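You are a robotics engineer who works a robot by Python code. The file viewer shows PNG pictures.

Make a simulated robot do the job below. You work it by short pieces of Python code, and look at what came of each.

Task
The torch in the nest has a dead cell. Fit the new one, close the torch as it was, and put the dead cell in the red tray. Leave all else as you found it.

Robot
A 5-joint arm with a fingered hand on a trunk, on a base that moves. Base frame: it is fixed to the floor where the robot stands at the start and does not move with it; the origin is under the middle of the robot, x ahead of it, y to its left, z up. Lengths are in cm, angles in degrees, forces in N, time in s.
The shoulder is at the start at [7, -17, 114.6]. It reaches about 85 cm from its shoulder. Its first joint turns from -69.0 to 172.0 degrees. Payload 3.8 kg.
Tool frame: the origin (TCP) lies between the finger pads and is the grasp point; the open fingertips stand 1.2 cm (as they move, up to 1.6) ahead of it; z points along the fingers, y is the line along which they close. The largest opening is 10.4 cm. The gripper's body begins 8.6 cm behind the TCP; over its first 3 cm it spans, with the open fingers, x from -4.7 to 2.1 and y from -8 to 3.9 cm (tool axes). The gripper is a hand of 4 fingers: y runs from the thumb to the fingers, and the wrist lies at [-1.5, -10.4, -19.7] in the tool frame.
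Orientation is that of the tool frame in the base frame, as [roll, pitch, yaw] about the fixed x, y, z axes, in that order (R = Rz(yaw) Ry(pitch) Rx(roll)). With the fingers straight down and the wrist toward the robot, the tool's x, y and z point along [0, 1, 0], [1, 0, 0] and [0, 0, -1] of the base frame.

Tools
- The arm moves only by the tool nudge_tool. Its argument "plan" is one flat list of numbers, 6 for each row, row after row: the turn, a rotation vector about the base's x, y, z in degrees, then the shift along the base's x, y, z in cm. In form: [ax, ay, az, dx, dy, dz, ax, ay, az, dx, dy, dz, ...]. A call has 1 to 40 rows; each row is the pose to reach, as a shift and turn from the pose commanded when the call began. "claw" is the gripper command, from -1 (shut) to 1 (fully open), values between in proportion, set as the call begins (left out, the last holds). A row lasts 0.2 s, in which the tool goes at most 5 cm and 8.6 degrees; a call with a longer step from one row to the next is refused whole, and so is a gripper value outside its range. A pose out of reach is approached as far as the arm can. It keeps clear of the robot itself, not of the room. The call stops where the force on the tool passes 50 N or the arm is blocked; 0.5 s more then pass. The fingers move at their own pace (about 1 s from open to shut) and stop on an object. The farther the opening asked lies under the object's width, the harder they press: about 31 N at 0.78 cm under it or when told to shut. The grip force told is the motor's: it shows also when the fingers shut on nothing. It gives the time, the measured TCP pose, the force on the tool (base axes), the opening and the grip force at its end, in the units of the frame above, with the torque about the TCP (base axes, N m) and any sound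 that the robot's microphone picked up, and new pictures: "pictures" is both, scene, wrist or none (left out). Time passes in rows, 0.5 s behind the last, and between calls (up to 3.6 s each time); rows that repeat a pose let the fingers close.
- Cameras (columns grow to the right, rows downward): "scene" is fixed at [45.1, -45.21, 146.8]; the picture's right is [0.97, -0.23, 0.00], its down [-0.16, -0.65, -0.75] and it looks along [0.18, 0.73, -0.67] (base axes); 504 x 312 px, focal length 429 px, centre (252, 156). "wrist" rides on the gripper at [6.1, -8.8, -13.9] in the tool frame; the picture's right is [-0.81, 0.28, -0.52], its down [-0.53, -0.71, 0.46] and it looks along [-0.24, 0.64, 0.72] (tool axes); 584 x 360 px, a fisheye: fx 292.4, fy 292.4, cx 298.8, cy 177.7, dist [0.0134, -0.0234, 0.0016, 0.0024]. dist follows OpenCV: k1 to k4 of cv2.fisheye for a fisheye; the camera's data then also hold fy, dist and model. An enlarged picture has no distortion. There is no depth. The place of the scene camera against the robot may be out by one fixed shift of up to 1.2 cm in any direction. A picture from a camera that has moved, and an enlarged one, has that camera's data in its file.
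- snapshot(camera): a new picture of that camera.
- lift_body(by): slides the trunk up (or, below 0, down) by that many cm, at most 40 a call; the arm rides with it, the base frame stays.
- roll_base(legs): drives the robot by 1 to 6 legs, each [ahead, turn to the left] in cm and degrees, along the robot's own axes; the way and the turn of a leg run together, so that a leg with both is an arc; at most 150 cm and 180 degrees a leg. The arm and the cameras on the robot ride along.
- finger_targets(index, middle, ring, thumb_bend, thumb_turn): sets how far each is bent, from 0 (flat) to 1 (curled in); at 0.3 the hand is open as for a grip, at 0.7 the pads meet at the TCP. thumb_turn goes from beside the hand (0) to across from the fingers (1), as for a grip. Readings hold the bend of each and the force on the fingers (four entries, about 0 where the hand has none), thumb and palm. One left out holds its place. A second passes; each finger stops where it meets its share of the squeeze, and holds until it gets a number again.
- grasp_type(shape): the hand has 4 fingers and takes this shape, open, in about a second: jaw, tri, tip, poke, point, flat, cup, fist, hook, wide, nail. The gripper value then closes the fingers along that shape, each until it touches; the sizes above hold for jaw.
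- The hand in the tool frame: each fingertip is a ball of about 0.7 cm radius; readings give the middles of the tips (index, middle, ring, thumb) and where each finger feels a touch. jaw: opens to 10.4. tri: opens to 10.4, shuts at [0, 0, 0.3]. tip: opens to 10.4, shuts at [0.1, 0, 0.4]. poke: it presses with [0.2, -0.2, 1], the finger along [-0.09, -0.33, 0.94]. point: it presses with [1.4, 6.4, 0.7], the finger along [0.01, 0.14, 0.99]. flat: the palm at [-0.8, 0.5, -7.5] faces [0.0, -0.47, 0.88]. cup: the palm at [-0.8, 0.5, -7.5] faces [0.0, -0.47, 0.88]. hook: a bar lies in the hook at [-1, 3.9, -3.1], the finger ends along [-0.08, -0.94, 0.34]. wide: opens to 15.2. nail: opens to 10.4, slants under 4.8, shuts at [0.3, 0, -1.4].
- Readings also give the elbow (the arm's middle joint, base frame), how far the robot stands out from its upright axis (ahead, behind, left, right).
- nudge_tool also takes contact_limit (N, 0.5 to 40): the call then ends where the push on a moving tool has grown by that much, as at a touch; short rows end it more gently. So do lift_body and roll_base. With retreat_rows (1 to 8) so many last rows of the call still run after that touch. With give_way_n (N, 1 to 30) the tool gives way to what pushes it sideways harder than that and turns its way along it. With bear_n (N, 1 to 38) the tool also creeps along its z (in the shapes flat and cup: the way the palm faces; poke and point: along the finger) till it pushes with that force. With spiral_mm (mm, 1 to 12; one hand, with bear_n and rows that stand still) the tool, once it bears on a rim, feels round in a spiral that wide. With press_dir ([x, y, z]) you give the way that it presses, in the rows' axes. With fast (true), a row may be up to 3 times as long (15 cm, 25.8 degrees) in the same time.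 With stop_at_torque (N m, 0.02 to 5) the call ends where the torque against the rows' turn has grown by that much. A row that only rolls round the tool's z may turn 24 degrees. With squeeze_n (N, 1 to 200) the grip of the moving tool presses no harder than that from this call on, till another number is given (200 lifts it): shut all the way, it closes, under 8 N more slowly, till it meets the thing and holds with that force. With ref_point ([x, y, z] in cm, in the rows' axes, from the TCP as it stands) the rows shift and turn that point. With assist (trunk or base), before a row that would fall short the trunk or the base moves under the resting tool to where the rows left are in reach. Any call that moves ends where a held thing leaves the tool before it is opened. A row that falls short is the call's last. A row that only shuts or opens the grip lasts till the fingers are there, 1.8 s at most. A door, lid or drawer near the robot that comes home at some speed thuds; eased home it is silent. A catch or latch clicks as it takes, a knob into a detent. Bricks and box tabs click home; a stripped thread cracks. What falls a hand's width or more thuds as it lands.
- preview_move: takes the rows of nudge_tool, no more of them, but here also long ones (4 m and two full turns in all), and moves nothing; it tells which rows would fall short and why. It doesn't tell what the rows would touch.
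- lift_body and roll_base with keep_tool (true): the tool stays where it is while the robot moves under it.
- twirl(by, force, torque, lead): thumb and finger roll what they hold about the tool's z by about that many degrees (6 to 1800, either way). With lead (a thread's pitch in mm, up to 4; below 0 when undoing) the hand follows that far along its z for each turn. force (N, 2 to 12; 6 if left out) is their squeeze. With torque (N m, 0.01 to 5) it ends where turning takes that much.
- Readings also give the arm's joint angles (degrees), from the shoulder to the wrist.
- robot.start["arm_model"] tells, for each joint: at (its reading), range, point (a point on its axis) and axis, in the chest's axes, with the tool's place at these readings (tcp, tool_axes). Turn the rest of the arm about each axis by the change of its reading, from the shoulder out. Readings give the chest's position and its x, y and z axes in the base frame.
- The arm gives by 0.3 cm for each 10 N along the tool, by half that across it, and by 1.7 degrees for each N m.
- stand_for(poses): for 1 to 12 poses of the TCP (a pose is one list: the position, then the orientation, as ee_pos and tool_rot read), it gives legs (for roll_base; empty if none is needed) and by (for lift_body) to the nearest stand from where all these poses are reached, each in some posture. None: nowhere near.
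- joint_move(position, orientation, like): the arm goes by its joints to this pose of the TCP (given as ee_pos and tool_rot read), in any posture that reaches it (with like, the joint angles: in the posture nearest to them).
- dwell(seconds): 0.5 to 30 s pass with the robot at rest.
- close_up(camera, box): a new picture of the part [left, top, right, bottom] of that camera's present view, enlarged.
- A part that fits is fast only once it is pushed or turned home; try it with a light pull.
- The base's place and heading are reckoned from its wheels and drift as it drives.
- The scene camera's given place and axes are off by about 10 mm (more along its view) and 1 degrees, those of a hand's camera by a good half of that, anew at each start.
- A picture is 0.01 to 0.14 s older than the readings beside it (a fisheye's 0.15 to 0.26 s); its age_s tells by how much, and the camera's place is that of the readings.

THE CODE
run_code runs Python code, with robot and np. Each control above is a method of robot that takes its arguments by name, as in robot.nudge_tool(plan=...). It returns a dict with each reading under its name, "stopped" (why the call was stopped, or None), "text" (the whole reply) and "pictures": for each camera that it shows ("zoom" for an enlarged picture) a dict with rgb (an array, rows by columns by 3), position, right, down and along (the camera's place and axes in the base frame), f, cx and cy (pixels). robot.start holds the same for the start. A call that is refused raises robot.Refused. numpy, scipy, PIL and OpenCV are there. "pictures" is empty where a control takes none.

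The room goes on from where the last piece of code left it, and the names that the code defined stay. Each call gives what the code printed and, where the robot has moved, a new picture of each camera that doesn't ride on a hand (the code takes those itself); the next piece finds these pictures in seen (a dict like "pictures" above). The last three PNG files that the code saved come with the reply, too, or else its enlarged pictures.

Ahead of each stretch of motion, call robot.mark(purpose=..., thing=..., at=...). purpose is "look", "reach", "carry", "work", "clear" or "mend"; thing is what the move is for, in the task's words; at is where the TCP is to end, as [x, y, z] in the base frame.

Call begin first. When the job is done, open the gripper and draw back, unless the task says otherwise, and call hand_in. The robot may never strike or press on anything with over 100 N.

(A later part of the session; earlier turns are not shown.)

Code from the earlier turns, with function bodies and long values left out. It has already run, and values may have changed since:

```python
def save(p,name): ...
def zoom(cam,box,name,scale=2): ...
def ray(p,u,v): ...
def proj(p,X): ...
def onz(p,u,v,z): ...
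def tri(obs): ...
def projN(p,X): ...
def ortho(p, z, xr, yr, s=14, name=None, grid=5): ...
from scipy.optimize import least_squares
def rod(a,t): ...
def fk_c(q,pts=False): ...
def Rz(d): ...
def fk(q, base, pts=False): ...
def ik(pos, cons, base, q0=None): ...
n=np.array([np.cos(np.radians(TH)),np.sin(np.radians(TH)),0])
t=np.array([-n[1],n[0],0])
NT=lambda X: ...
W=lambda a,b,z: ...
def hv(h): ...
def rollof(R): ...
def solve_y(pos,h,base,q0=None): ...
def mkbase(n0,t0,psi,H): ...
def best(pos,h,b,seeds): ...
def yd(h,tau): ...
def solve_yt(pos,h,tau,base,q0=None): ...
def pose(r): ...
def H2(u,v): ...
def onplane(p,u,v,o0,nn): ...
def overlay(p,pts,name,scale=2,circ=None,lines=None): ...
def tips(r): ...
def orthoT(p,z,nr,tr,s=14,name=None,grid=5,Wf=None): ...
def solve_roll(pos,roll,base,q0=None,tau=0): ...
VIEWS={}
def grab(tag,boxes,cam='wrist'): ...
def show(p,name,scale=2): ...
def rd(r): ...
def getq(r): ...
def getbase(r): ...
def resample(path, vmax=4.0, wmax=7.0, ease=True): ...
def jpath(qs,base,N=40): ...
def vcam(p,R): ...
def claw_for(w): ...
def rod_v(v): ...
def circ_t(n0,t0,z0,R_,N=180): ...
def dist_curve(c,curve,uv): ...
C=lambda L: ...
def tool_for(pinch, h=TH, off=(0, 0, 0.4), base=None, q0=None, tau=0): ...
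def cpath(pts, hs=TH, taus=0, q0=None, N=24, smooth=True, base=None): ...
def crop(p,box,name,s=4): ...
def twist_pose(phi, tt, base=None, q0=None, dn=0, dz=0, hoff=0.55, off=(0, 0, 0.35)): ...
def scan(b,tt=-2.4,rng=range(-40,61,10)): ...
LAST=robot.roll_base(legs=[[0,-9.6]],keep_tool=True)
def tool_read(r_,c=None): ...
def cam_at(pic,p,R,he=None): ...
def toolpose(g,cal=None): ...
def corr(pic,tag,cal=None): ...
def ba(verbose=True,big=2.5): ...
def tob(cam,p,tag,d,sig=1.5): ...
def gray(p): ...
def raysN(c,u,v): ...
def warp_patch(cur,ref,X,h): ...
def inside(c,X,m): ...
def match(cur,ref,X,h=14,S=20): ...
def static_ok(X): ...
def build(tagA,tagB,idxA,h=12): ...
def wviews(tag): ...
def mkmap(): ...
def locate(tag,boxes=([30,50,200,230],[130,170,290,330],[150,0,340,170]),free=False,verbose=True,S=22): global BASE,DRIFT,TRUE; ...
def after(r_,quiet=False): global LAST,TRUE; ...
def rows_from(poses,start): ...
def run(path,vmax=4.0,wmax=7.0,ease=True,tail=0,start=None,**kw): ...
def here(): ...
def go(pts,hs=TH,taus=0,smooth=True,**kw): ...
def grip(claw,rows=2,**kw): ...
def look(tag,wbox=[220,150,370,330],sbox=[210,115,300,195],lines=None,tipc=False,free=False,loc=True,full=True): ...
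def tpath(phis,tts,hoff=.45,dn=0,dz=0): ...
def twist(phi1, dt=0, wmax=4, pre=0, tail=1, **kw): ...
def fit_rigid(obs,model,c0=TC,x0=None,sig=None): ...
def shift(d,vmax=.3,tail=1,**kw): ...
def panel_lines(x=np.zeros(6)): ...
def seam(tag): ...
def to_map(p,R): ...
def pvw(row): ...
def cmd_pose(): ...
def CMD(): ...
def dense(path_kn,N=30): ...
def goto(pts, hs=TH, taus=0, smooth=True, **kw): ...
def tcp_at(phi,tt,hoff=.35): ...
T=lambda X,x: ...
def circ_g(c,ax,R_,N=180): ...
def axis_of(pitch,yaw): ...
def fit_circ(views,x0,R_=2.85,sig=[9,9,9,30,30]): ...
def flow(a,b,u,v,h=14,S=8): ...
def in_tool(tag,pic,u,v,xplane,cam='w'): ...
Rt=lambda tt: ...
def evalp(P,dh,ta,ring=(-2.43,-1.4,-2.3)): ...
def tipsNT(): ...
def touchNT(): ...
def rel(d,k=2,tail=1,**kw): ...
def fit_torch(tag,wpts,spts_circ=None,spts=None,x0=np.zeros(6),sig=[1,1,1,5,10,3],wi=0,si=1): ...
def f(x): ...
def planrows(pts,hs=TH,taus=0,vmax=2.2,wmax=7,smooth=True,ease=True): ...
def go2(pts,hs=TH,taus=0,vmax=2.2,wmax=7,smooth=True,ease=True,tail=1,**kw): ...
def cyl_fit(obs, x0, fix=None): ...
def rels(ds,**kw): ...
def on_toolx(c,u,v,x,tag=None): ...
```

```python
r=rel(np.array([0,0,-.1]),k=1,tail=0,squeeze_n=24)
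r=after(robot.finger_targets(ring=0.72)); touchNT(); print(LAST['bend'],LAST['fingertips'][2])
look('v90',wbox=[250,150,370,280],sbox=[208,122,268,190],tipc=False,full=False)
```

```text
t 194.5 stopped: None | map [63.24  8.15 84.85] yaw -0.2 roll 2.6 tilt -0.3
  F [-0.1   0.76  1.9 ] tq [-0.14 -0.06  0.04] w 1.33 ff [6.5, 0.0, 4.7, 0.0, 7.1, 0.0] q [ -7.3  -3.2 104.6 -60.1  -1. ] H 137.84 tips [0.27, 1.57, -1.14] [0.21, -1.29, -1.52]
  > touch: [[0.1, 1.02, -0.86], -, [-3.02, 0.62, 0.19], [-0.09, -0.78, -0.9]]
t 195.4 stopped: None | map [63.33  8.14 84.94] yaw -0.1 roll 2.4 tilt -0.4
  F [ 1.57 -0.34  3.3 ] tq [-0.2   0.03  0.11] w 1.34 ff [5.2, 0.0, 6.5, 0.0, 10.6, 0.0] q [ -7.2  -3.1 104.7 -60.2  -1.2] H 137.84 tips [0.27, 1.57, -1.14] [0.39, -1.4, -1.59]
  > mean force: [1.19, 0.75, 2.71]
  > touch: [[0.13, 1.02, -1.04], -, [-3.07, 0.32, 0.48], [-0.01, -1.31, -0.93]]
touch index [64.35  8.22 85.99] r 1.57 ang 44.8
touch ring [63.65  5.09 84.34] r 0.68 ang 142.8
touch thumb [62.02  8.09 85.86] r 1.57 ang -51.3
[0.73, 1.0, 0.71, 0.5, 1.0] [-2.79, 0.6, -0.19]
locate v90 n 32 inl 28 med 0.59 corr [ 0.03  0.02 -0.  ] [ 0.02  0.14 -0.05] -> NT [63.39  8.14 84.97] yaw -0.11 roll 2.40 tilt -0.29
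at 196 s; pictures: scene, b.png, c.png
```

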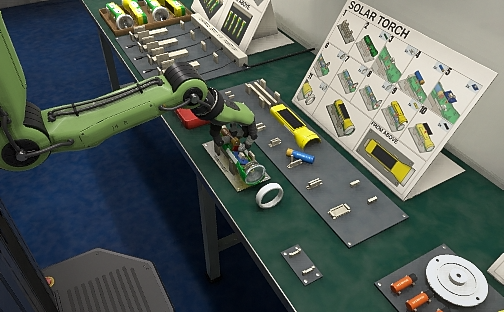

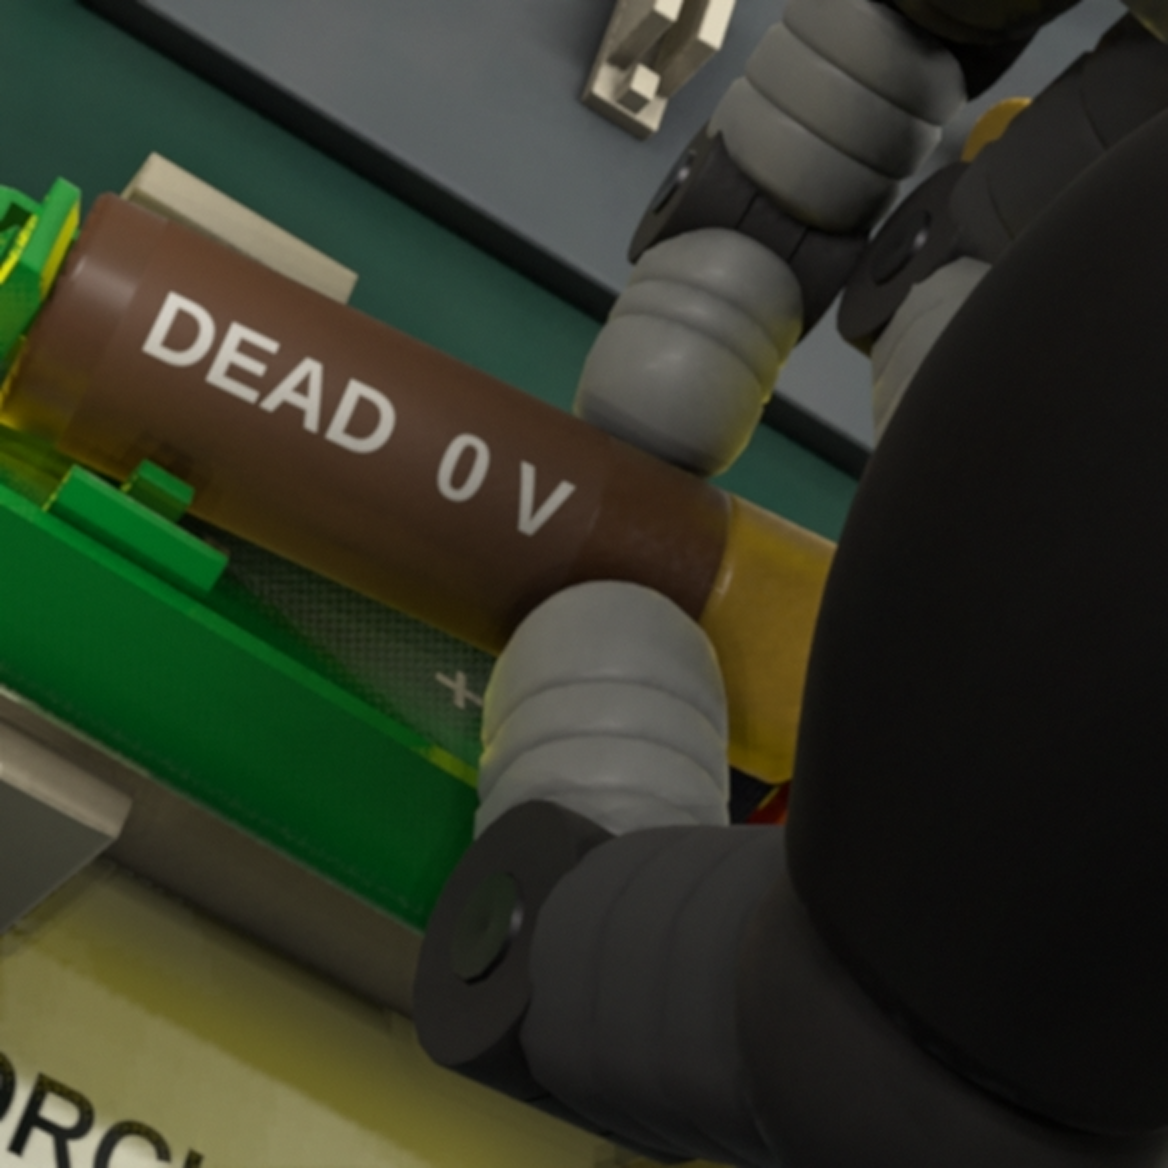

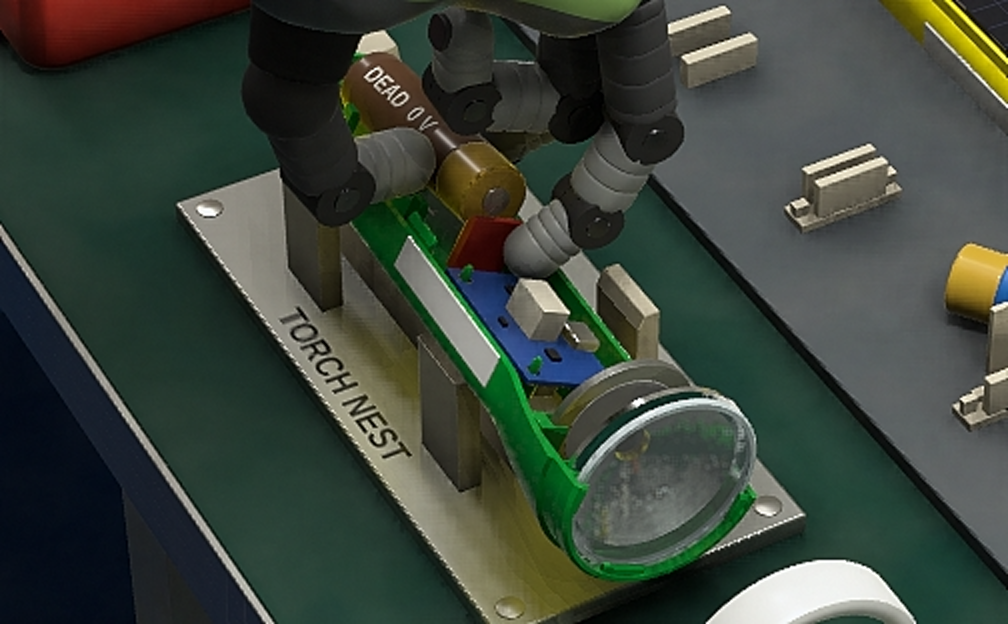

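```python
a1=robot.close_up(camera='wrist',box=[215,150,325,260])['pictures']['zoom']
a2=robot.close_up(camera='scene',box=[212,122,252,162])['pictures']['zoom']
a3=robot.snapshot(camera='wrist')['pictures']['wrist']
show(a1,'a.png'); show(a2,'b.png'); show(a3,'c.png'); print(LAST['text'])
```

```text
t: 195.4
ee_pos: [58.66, 25.73, 84.98]
tool_rot: [179.5, -2.4, 106.4]
wrist_force: [1.6, 0.1, 3.3]
mean force: [1.19, 0.75, 2.71]
torque: [-0.2, -0.03, 0.11]
grip_width: 1.34
grip_force: 11.6
shape: fingers
bend: [0.73, 1.0, 0.71, 0.5, 1.0]
finger forces: [5.2, 0.0, 6.5, 0.0, 10.6, 0.0]
fingertips: [[0.27, 1.57, -1.14], [-0.78, -0.11, -5.93], [-2.79, 0.6, -0.19], [0.39, -1.4, -1.59]]
touch: [[0.13, 1.02, -1.04], -, [-3.07, 0.32, 0.48], [-0.01, -1.31, -0.93]]
joint angles: [-7.2, -3.1, 0.0, 104.7, 0.0, -60.2, -1.2]
elbow: [22.06, 12.82, 103.75]
trunk travel left (down, up): [-83.1, 10.9]
robot x, y, heading: [12.51, 25.66, 15.9]
stands out: [50.5, 27.2, 30.9, 30.9]
chest position: [12.25, 25.9, 137.84]
chest axes: [[0.962, 0.273, 0.0], [-0.273, 0.962, 0.0], [0.0, 0.0, 1.0]]
at 196 s; pictures: a.png, b.png, c.png
```

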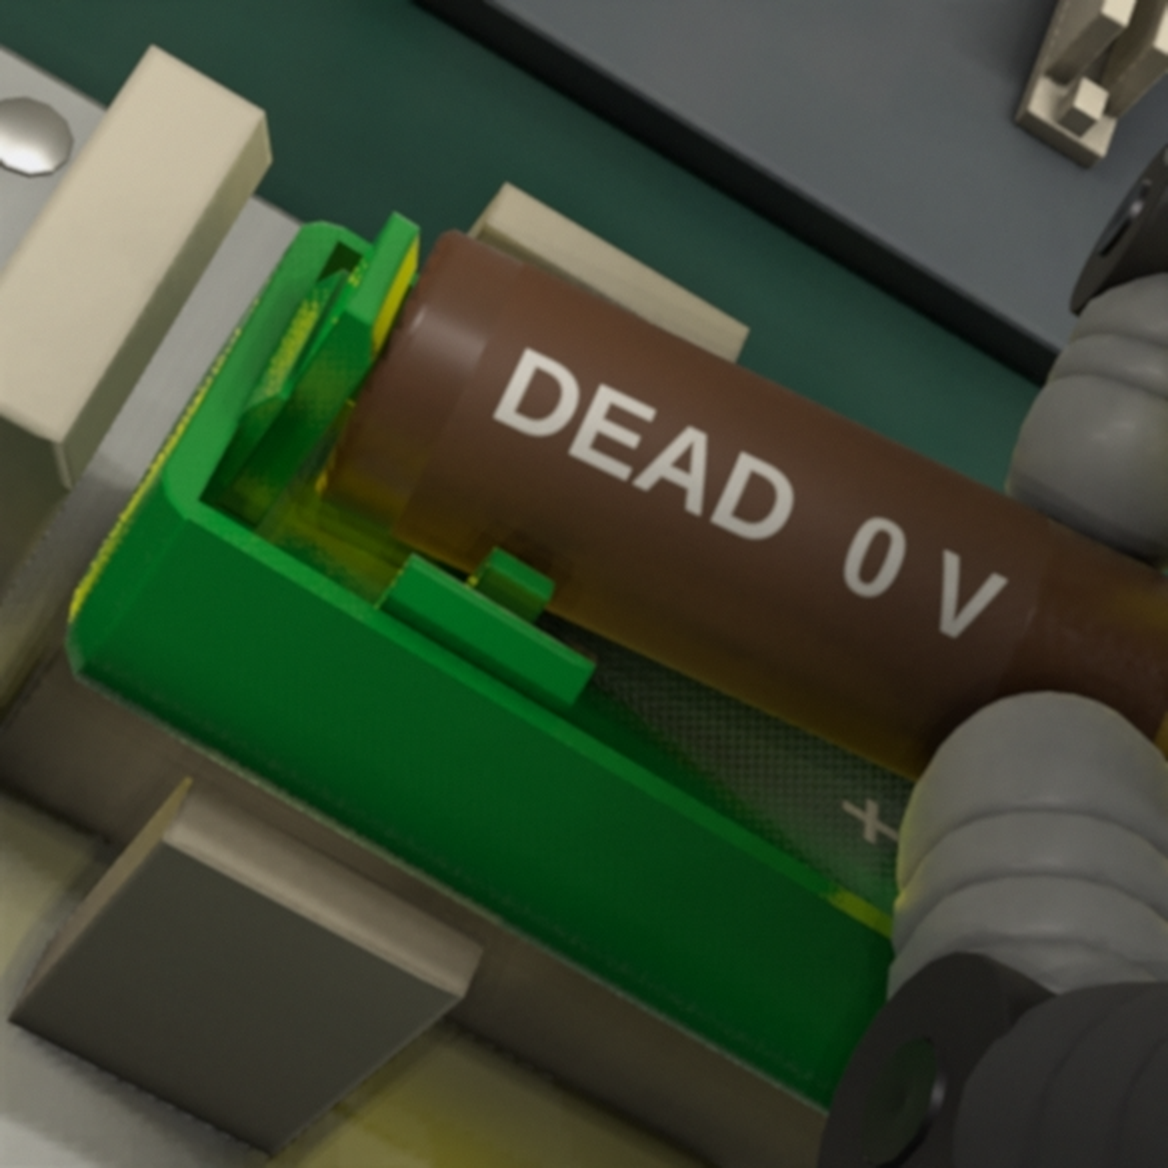

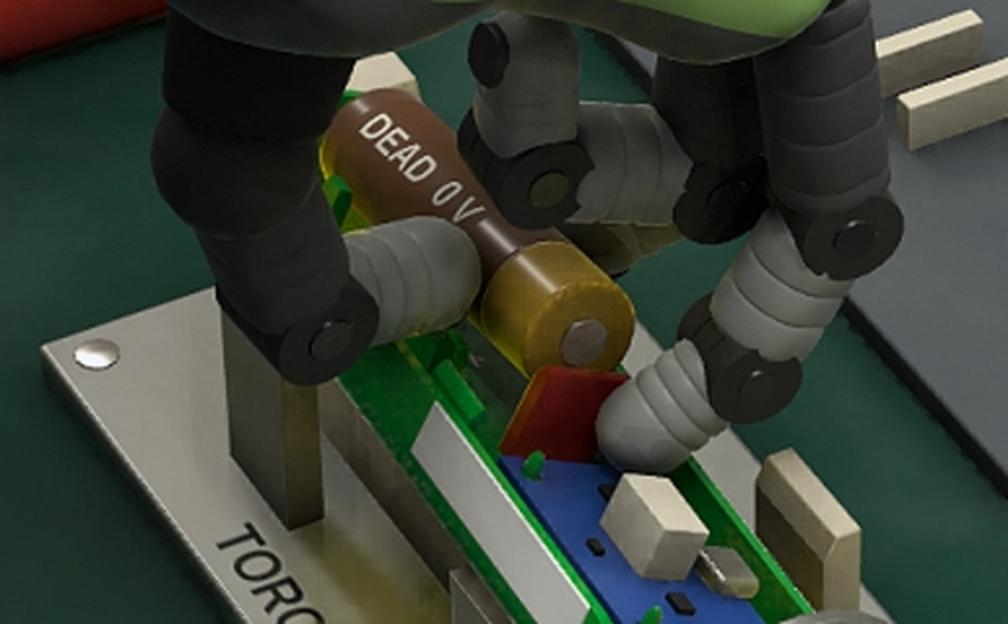

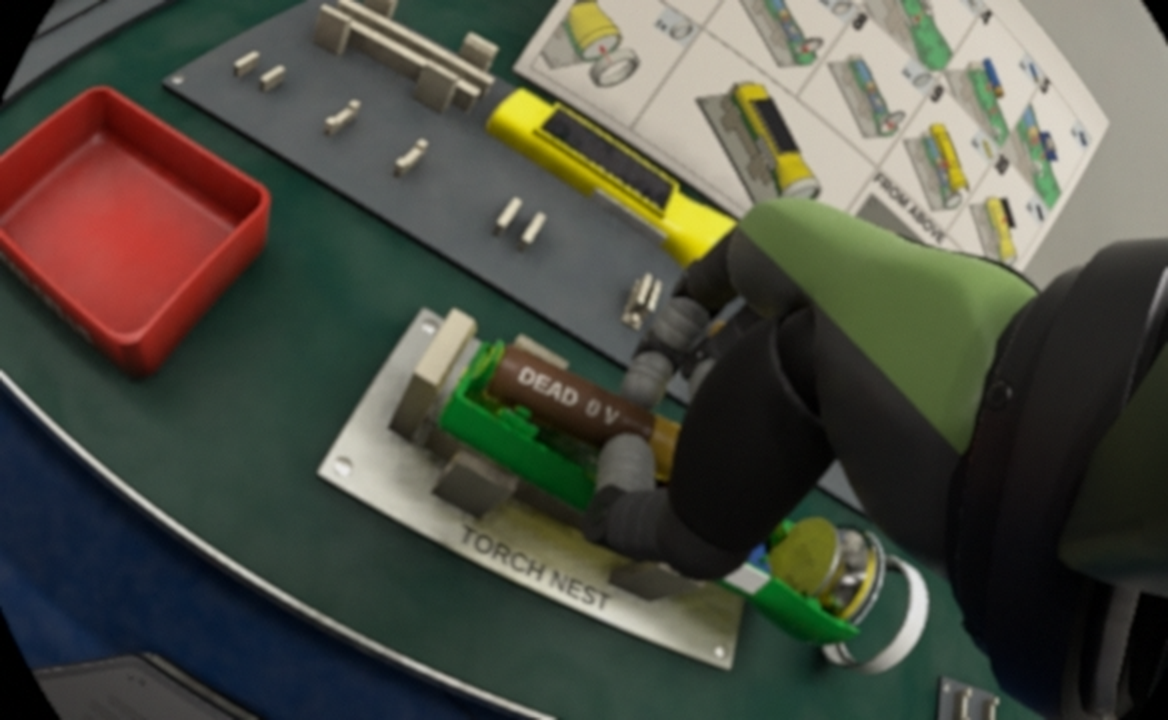

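```python
r=rel(np.array([0,0,1.0]),k=6,tail=2); touchNT(); print(LAST['bend'],LAST['fingertips'][2])
look('v91',wbox=[225,150,355,290],sbox=[208,122,268,190],tipc=False,full=True)
```

```text
t 197.5 stopped: None | map [63.26  8.27 85.84] yaw -0.3 roll 2.7 tilt -0.2
  F [-0.07 -0.6  -0.9 ] tq [ 0.02  0.01 -0.01] w 1.32 ff [7.0, 0.1, 0.0, 0.0, 7.1, 0.0] q [ -7.2  -3.4 106.6 -62.2  -1. ] H 137.83 tips [0.31, 1.49, -1.28] [0.24, -1.3, -1.61]
  > mean force: [0.03, -0.39, -0.57]
  > touch: [[0.09, 1.0, -0.86], -, -, [-0.01, -0.72, -0.93]]
touch index [64.26  8.32 86.71] r 2.09 ang 29.2
touch thumb [62.54  8.22 86.77] r 2.01 ang -20.4
[0.73, 1.0, 0.71, 0.5, 1.0] [-2.79, 0.42, -0.16]
locate v91 n 31 inl 28 med 0.55 corr [-0.01  0.01  0.01] [0.01 0.06 0.02] -> NT [63.26  8.3  85.86] yaw -0.29 roll 2.78 tilt -0.15
at 198 s; pictures: scene, a.png, b.png, c.png
```

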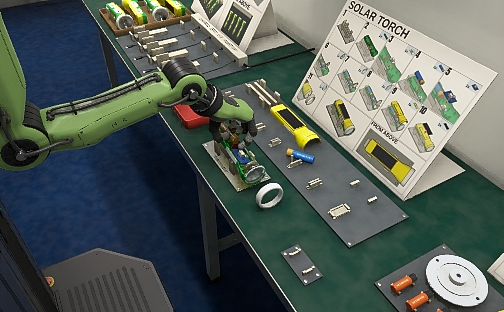

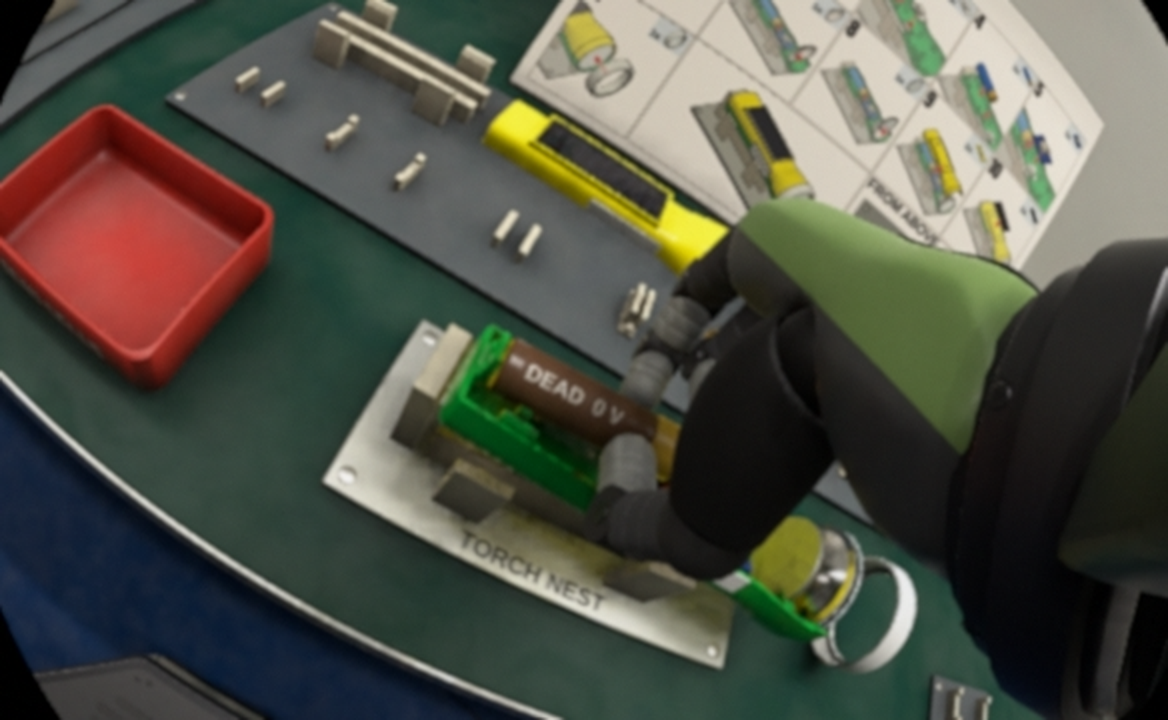

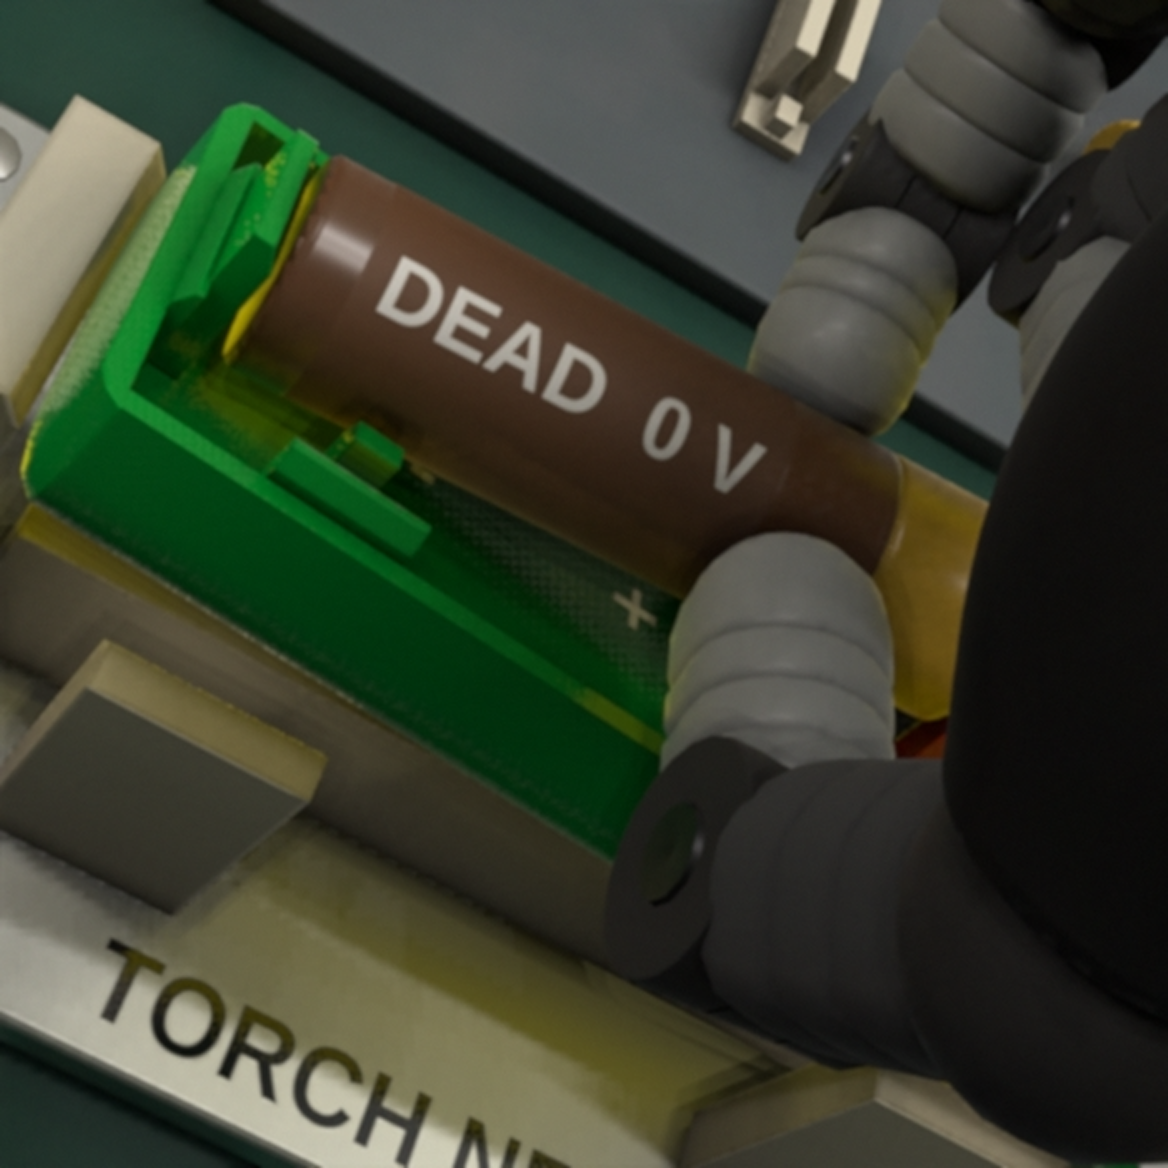

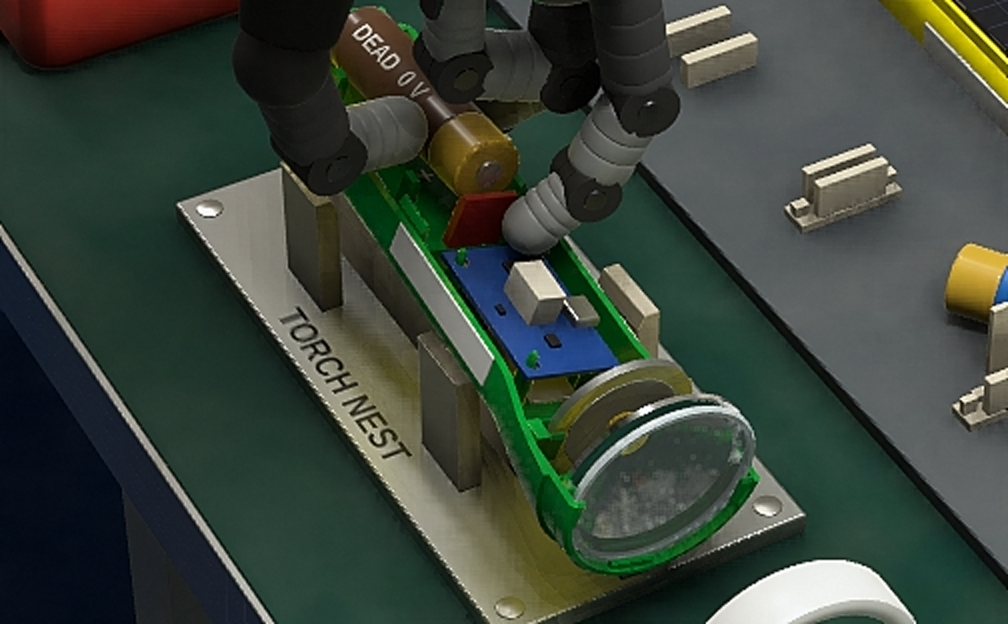

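```python
SH={'padB':(-2.06,6.25,84.58),'padF':(-2.04,1.46,84.57),'inRN':(-1.82,13.2,84.6),'inRF':(1.82,13.2,84.6),'pegR':(-.96,5.06,84.63),'pegF':(-.95,1.45,84.62),'frontN':(-2.58,-3.35,84.6),'redN':(-.68,5.95,85.45),'redF':(.76,5.95,85.45),'clipRN':(-1.14,11.43,84.84),'clipRF':(1.14,11.43,84.84),'clipFN':(-1.14,7.5,84.84),'rplateN':(-.72,12.92,85.46),'rplateF':(.72,12.92,85.46),'pcbRN':(-1.26,5.41,84.33),'frontF':(2.62,-3.35,84.6)}
def shellX(x,P):
    # x: dn,dt,dz (at t=6,z=84.6), rotvec about n,t,z (deg)
    c=np.array([0,6,84.6]); Y=rod_v(np.array(x[3:]))@(np.array(P)-c)+c+np.array([63.3+x[0],x[1]+.4,x[2]]); return W(*Y)
def fit_shell(obs,x0=np.zeros(6),sig=np.array([3,3,3,30,60,30.])):
    def f(x):
        out=[]
        for cam,k,u,v in obs:
            o,d=ray(cam,*H2(u,v)); X=shellX(x,SH[k])-o; e=X-d*(X@d); out+=list(e/.03)
        return np.r_[out,x/sig]
    s=least_squares(f,x0+1e-3,loss='soft_l1'); e=np.linalg.norm(s.fun[:-6].reshape(-1,3),axis=1)*.03
    print('shell dn,dt,dz',s.x[:3].round(2),'pitch(tail up) %.1f roll(far down) %.1f yaw %.1f'%tuple(s.x[3:]),'err',dict(zip([o[1] for o in obs],e.round(2)))); return s.x
cs=corr(VIEWS['v91'][1],'s'); cw=corr(VIEWS['v91'][0],'v91')
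xs=fit_shell([(cs,'padB',404,223),(cs,'padF',494,363),(cs,'pegR',462,251),(cs,'pegF',533,351),(cs,'frontN',578,511),(cs,'redN',461,196),(cs,'redF',516,192),(cw,'inRN',130,392),(cw,'inRF',253,122),(cw,'clipRN',378,441)])
ob=[(cw,400,184,'side'),(cw,650,321,'side'),(cw,950,484,'side'),(cw,300,403,'side'),(cw,600,551,'side'),(cw,905,708,'side'),(cw,280,270,'end'),(cw,320,180,'end'),(cw,226,355,'end'),(cw,903,490,'band'),(cw,888,550,'band'),
(cs,340,80,'side'),(cs,440,172,'side'),(cs,505,135,'side'),(cs,395,17,'side'),(cs,462,114,'band'),(cs,430,145,'band'),(cs,480,141,'gold'),(cs,456,170,'gold'),(cs,519,163,'gold'),(cs,490,196,'gold')]
DCx,DCc,DCd=cyl_fit(ob,np.array([63.3,9.7,86.7,-90,2,.9,6.45,1.27]),fix={5:(.9,.005),6:(6.45,.02),7:(1.27,.02)})
def in_shell(x,X):
    c=np.array([0,6,84.6]); Y=np.array([X@n,X@t,X[2]]); return rod_v(np.array(x[3:])).T@(Y-c-np.array([63.3+x[0],x[1]+.4,x[2]]))+c
print('gold end in shell',in_shell(xs,DCc+DCd*3.225).round(2),'rear end',in_shell(xs,DCc-DCd*3.225).round(2),' (seat: 0,6.25/12.7,84.88)')
pp,RR=TRUE
for i in (0,2,3): print('tip',i,in_shell(xs,pp+RR@np.array(LAST['fingertips'][i])).round(2))
for P in [(0,13.4,82.95),(0,4,82.95),(-1.9,4,83.4),(1.9,4,83.4),(0,-1.7,84.6)]: print(P,NT(shellX(xs,P)))
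```

```text
shell dn,dt,dz [-0.34 -0.01  1.08] pitch(tail up) 8.1 roll(far down) 17.7 yaw 1.3 err {'padB': np.float64(0.1), 'padF': np.float64(0.05), 'pegR': np.float64(0.03), 'pegF': np.float64(0.09), 'frontN': np.float64(0.03), 'redN': np.float64(0.11), 'redF': np.float64(0.02), 'inRN': np.float64(0.01), 'inRF': np.float64(0.05), 'clipRN': np.float64(0.05)}
cyl [ 63.24   9.78  86.88 -87.95   1.23   0.9    6.4    1.26] rms 0.051 gold [63.36  6.58 86.95] end [63.13 12.97 86.81]
gold end in shell [ 0.    6.34 85.9 ] rear end [ 0.11 12.7  84.83]  (seat: 0,6.25/12.7,84.88)
tip 0 [ 1.36  8.34 86.25]
tip 2 [ 0.58  5.15 85.13]
tip 3 [-1.4   8.32 85.71]
(0, 13.4, 82.95) [62.45 13.94 85.17]
(0, 4, 82.95) [62.46  4.63 83.84]
(-1.9, 4, 83.4) [60.79  4.49 84.83]
(1.9, 4, 83.4) [64.41  4.66 83.69]
(0, -1.7, 84.6) [62.97 -1.23 84.59]
at 198 s; pictures: none, as the robot has not moved
```

```python
robot.mark(purpose='mend',thing='bottom shell of the torch',at=[float(x) for x in W(63.25,8.4,84.5)])
r=after(robot.finger_targets(ring=0.78)); touchNT(); print(LAST['bend'],LAST['fingertips'][2])
r=rels([(.2,.02,-.2),(.4,.05,-.45),(.5,.08,-.7),(.45,.1,-.95),(.3,.12,-1.15),(.1,.12,-1.3)],contact_limit=3); touchNT(); print(LAST['bend'],LAST['fingertips'][2])
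look('v92',wbox=[225,150,355,290],sbox=[208,122,268,190],tipc=False,full=False)
```

```text
t 198.5 stopped: None | map [63.26  8.27 85.84] yaw -0.3 roll 2.7 tilt -0.2
  F [-0.23  0.27 -0.4 ] tq [ 0.01 -0.01  0.  ] w 1.32 ff [7.1, 0.1, 0.1, 0.0, 7.2, 0.0] q [ -7.2  -3.4 106.6 -62.2  -1. ] H 137.83 tips [0.31, 1.49, -1.28] [0.24, -1.3, -1.61]
  > mean force: [-0.13, -0.12, -0.78]
  > touch: [[0.13, 1.03, -0.96], -, -, [-0.02, -0.67, -0.99]]
touch index [64.29  8.35 86.81] r 2.20 ang 28.6
touch thumb [62.59  8.21 86.83] r 2.05 ang -18.5
[0.73, 1.0, 0.79, 0.5, 1.0] [-2.42, -1.14, -1.62]
t 200.2 stopped: None | map [63.32  8.33 84.57] yaw -0.3 roll 2.7 tilt -0.2
  F [0.15 0.16 0.8 ] tq [-0.02  0.03  0.05] w 1.32 ff [7.1, 0.0, 0.1, 0.0, 7.1, 0.1] q [ -7.2  -3.3 104.  -59.6  -1. ] H 137.84 tips [0.31, 1.49, -1.28] [0.24, -1.3, -1.61]
  > touch: [[0.09, 0.97, -0.89], -, -, [-0.08, -0.69, -1.0]]
touch index [64.29  8.38 85.47] r 1.20 ang 60.6
touch thumb [62.63  8.21 85.56] r 0.92 ang -41.9
[0.73, 1.0, 0.78, 0.5, 1.0] [-2.49, -0.91, -1.51]
locate v92 n 32 inl 29 med 0.46 corr [0.08 0.05 0.  ] [0.02 0.09 0.03] -> NT [63.39  8.36 84.61] yaw -0.29 roll 2.73 tilt -0.15
at 200 s; pictures: scene, b.png, c.png
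```

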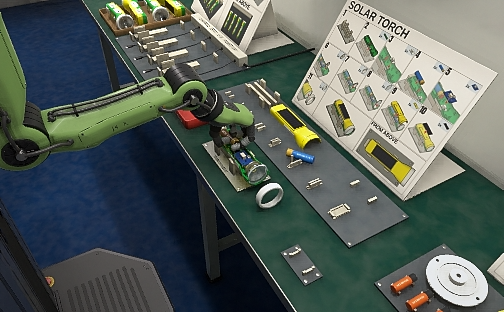

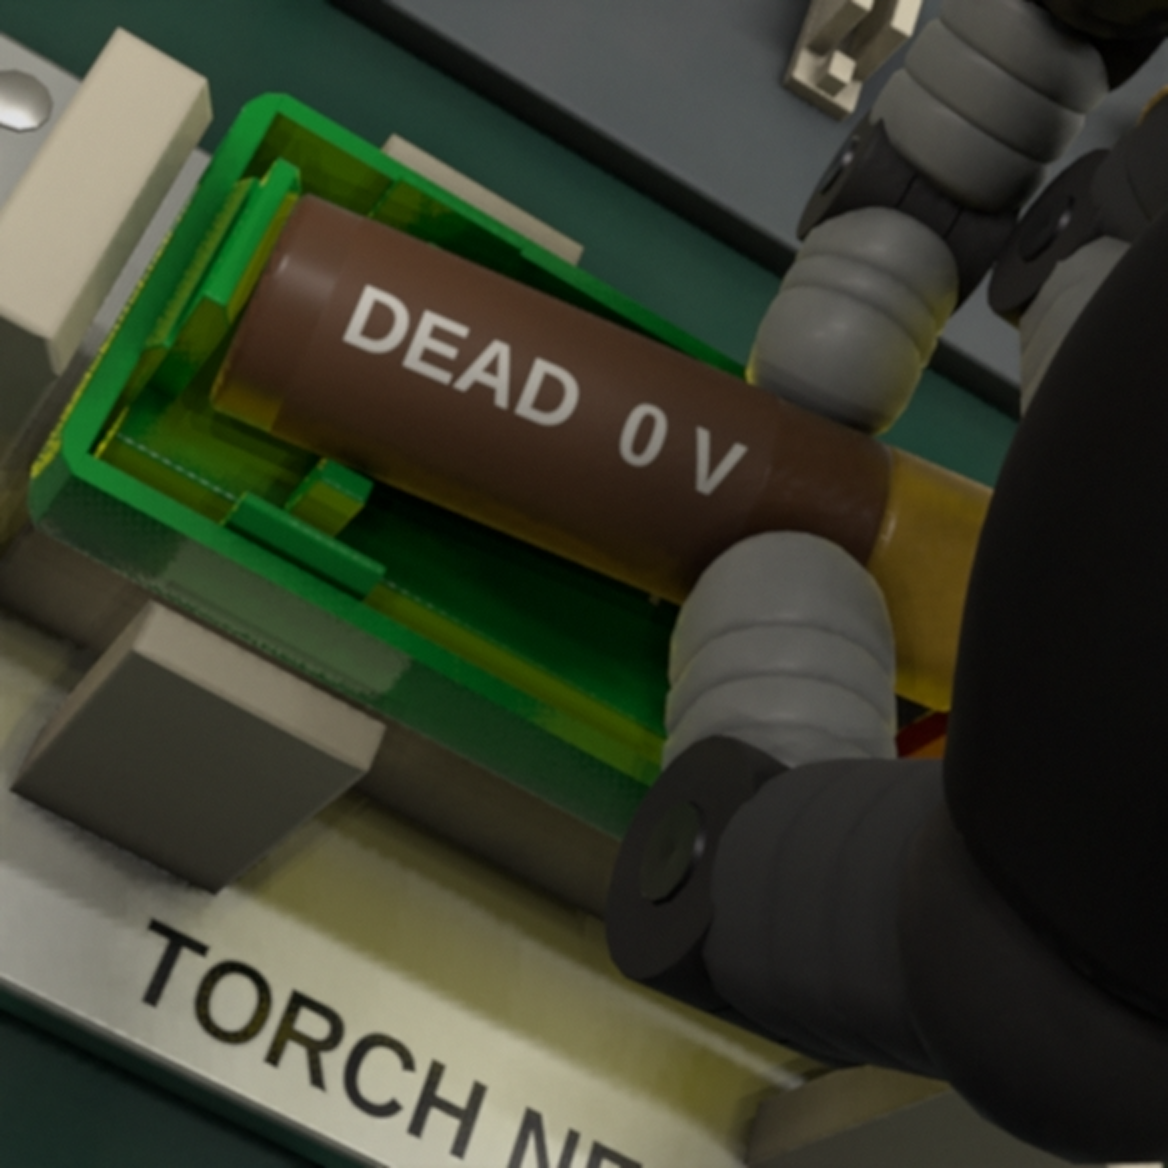

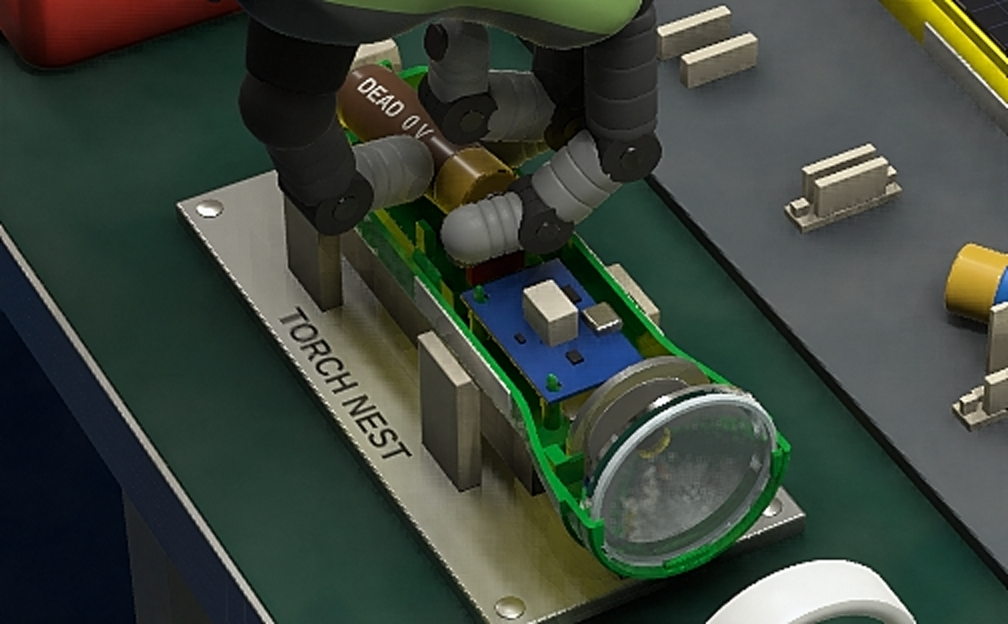

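```python
robot.mark(purpose='work',thing='dead cell',at=[float(x) for x in W(63.2,8.4,85.15)])
r=after(robot.finger_targets(ring=0.715)); touchNT(); print(LAST['bend'],LAST['fingertips'][2])
look('v93',wbox=[225,150,355,290],sbox=[208,122,268,190],tipc=False,full=False)
```

```text
t 201.5 stopped: None | map [63.28  8.17 84.67] yaw -0.3 roll 2.6 tilt -0.3
  F [-0.04 -0.51  2.4 ] tq [-0.11  0.    0.04] w 1.32 ff [6.5, 0.0, 3.9, 0.0, 7.6, 0.1] q [ -7.2  -3.2 104.1 -59.7  -1. ] H 137.84 tips [0.33, 1.47, -1.18] [0.24, -1.3, -1.61]
  > mean force: [-0.02, 0.1, 1.93]
  > touch: [[0.07, 0.98, -1.01], -, [-2.68, -0.21, 0.05], [-0.12, -0.71, -0.97]]
touch index [64.26  8.19 85.69] r 1.30 ang 51.7
touch ring [63.06  5.5  84.5 ] r 0.42 ang -155.1
touch thumb [62.57  8.01 85.63] r 1.01 ang -41.9
[0.72, 1.0, 0.73, 0.5, 1.0] [-2.66, 0.12, -0.5]
locate v93 n 33 inl 31 med 0.41 corr [-0.01  0.04 -0.04] [ 0.01  0.09 -0.1 ] -> NT [63.29  8.25 84.61] yaw -0.35 roll 2.63 tilt -0.16
at 201 s; pictures: scene, b.png, c.png
```

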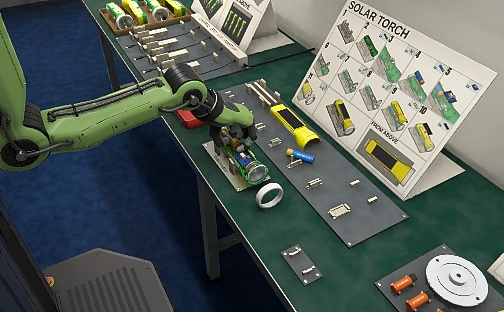

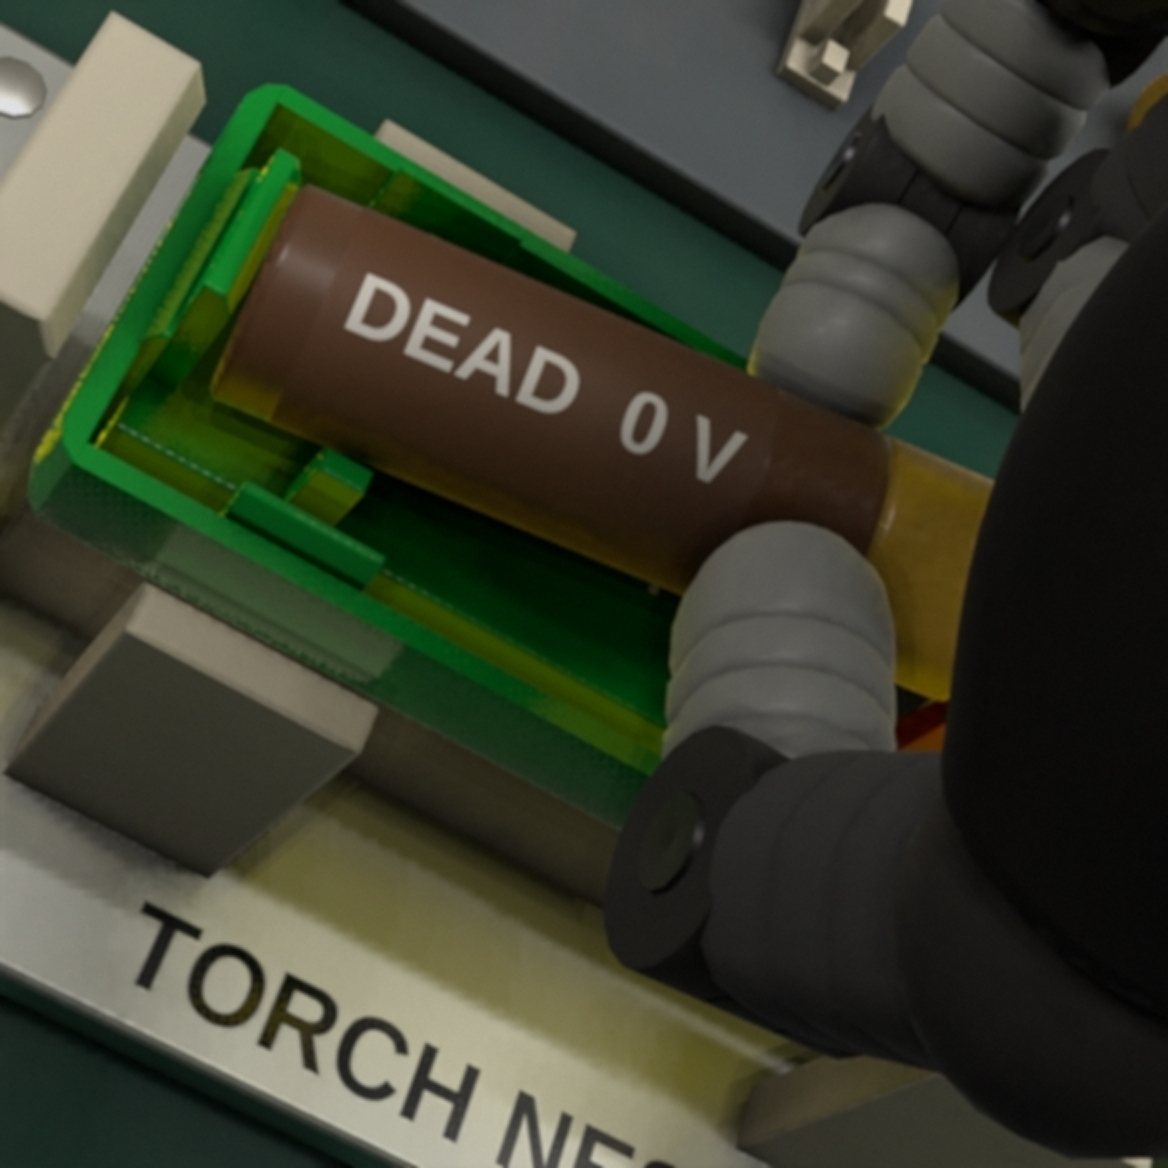

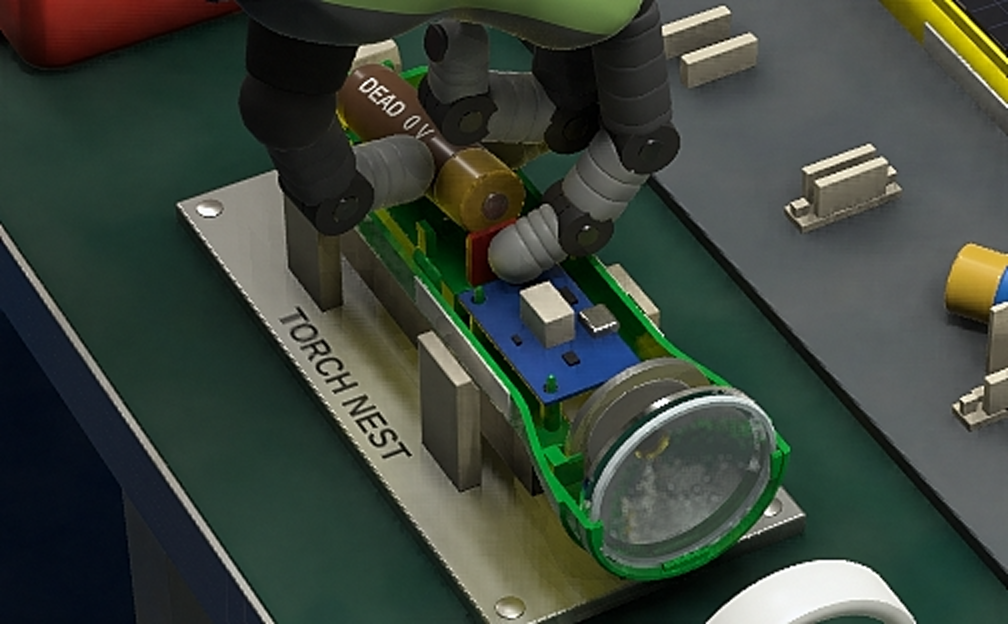

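```python
r=rels([(-.04,0,.12),(-.08,0,.25)]); touchNT(); print(LAST['bend'],LAST['fingertips'][2])
r=after(robot.finger_targets(ring=0.70)); touchNT(); print(LAST['bend'],LAST['fingertips'][2])
look('v94',wbox=[225,150,355,290],sbox=[208,122,268,190],tipc=False,full=False)
```

```text
t 202.1 stopped: None | map [63.2   8.21 84.78] yaw -0.2 roll 2.5 tilt -0.2
  F [ 0.88 -0.56  0.4 ] tq [-0.11  0.    0.03] w 1.32 ff [6.5, 0.1, 6.6, 0.1, 6.9, 0.0] q [ -7.4  -3.2 104.6 -60.1  -1.1] H 137.83 tips [0.33, 1.47, -1.18] [0.3, -1.32, -1.65]
  > touch: [[0.1, 0.95, -0.83], -, [-2.59, -0.45, 0.01], [0.01, -0.75, -0.9]]
touch index [64.15  8.27 85.61] r 1.16 ang 51.1
touch ring [62.74  5.62 84.65] r 0.55 ang -114.4
touch thumb [62.45  8.18 85.67] r 1.12 ang -45.1
[0.72, 1.0, 0.73, 0.5, 1.0] [-2.65, -0.2, -0.41]
t 203.1 stopped: None | map [63.14  8.08 84.98] yaw -0.3 roll 2.5 tilt -0.3
  F [-0.89  0.88  5.3 ] tq [-0.28  0.02 -0.04] w 1.34 ff [6.9, 0.0, 9.1, 0.1, 5.1, 0.0] q [ -7.4  -3.1 104.9 -60.3  -1. ] H 137.93 tips [0.29, 1.59, -1.19] [0.24, -1.19, -1.6]
  > mean force: [-0.58, -0.05, 3.17]
  > touch: [[0.05, 1.14, -0.73], -, [-2.98, 0.17, 0.44], [-0.12, -0.73, -0.92]]
  > heard: pop
touch index [64.28  8.09 85.71] r 1.33 ang 51.2
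touch ring [63.3   5.12 84.41] r 0.48 ang 172.8
touch thumb [62.41  7.92 85.89] r 1.31 ang -39.6
[0.72, 1.0, 0.71, 0.5, 1.0] [-2.69, 0.45, -0.2]
locate v94 n 33 inl 31 med 0.41 corr [0.   0.02 0.03] [-0.01  0.06 -0.05] -> NT [63.17  8.15 84.97] yaw -0.29 roll 2.52 tilt -0.26
at 203 s; pictures: scene, b.png, c.png
```

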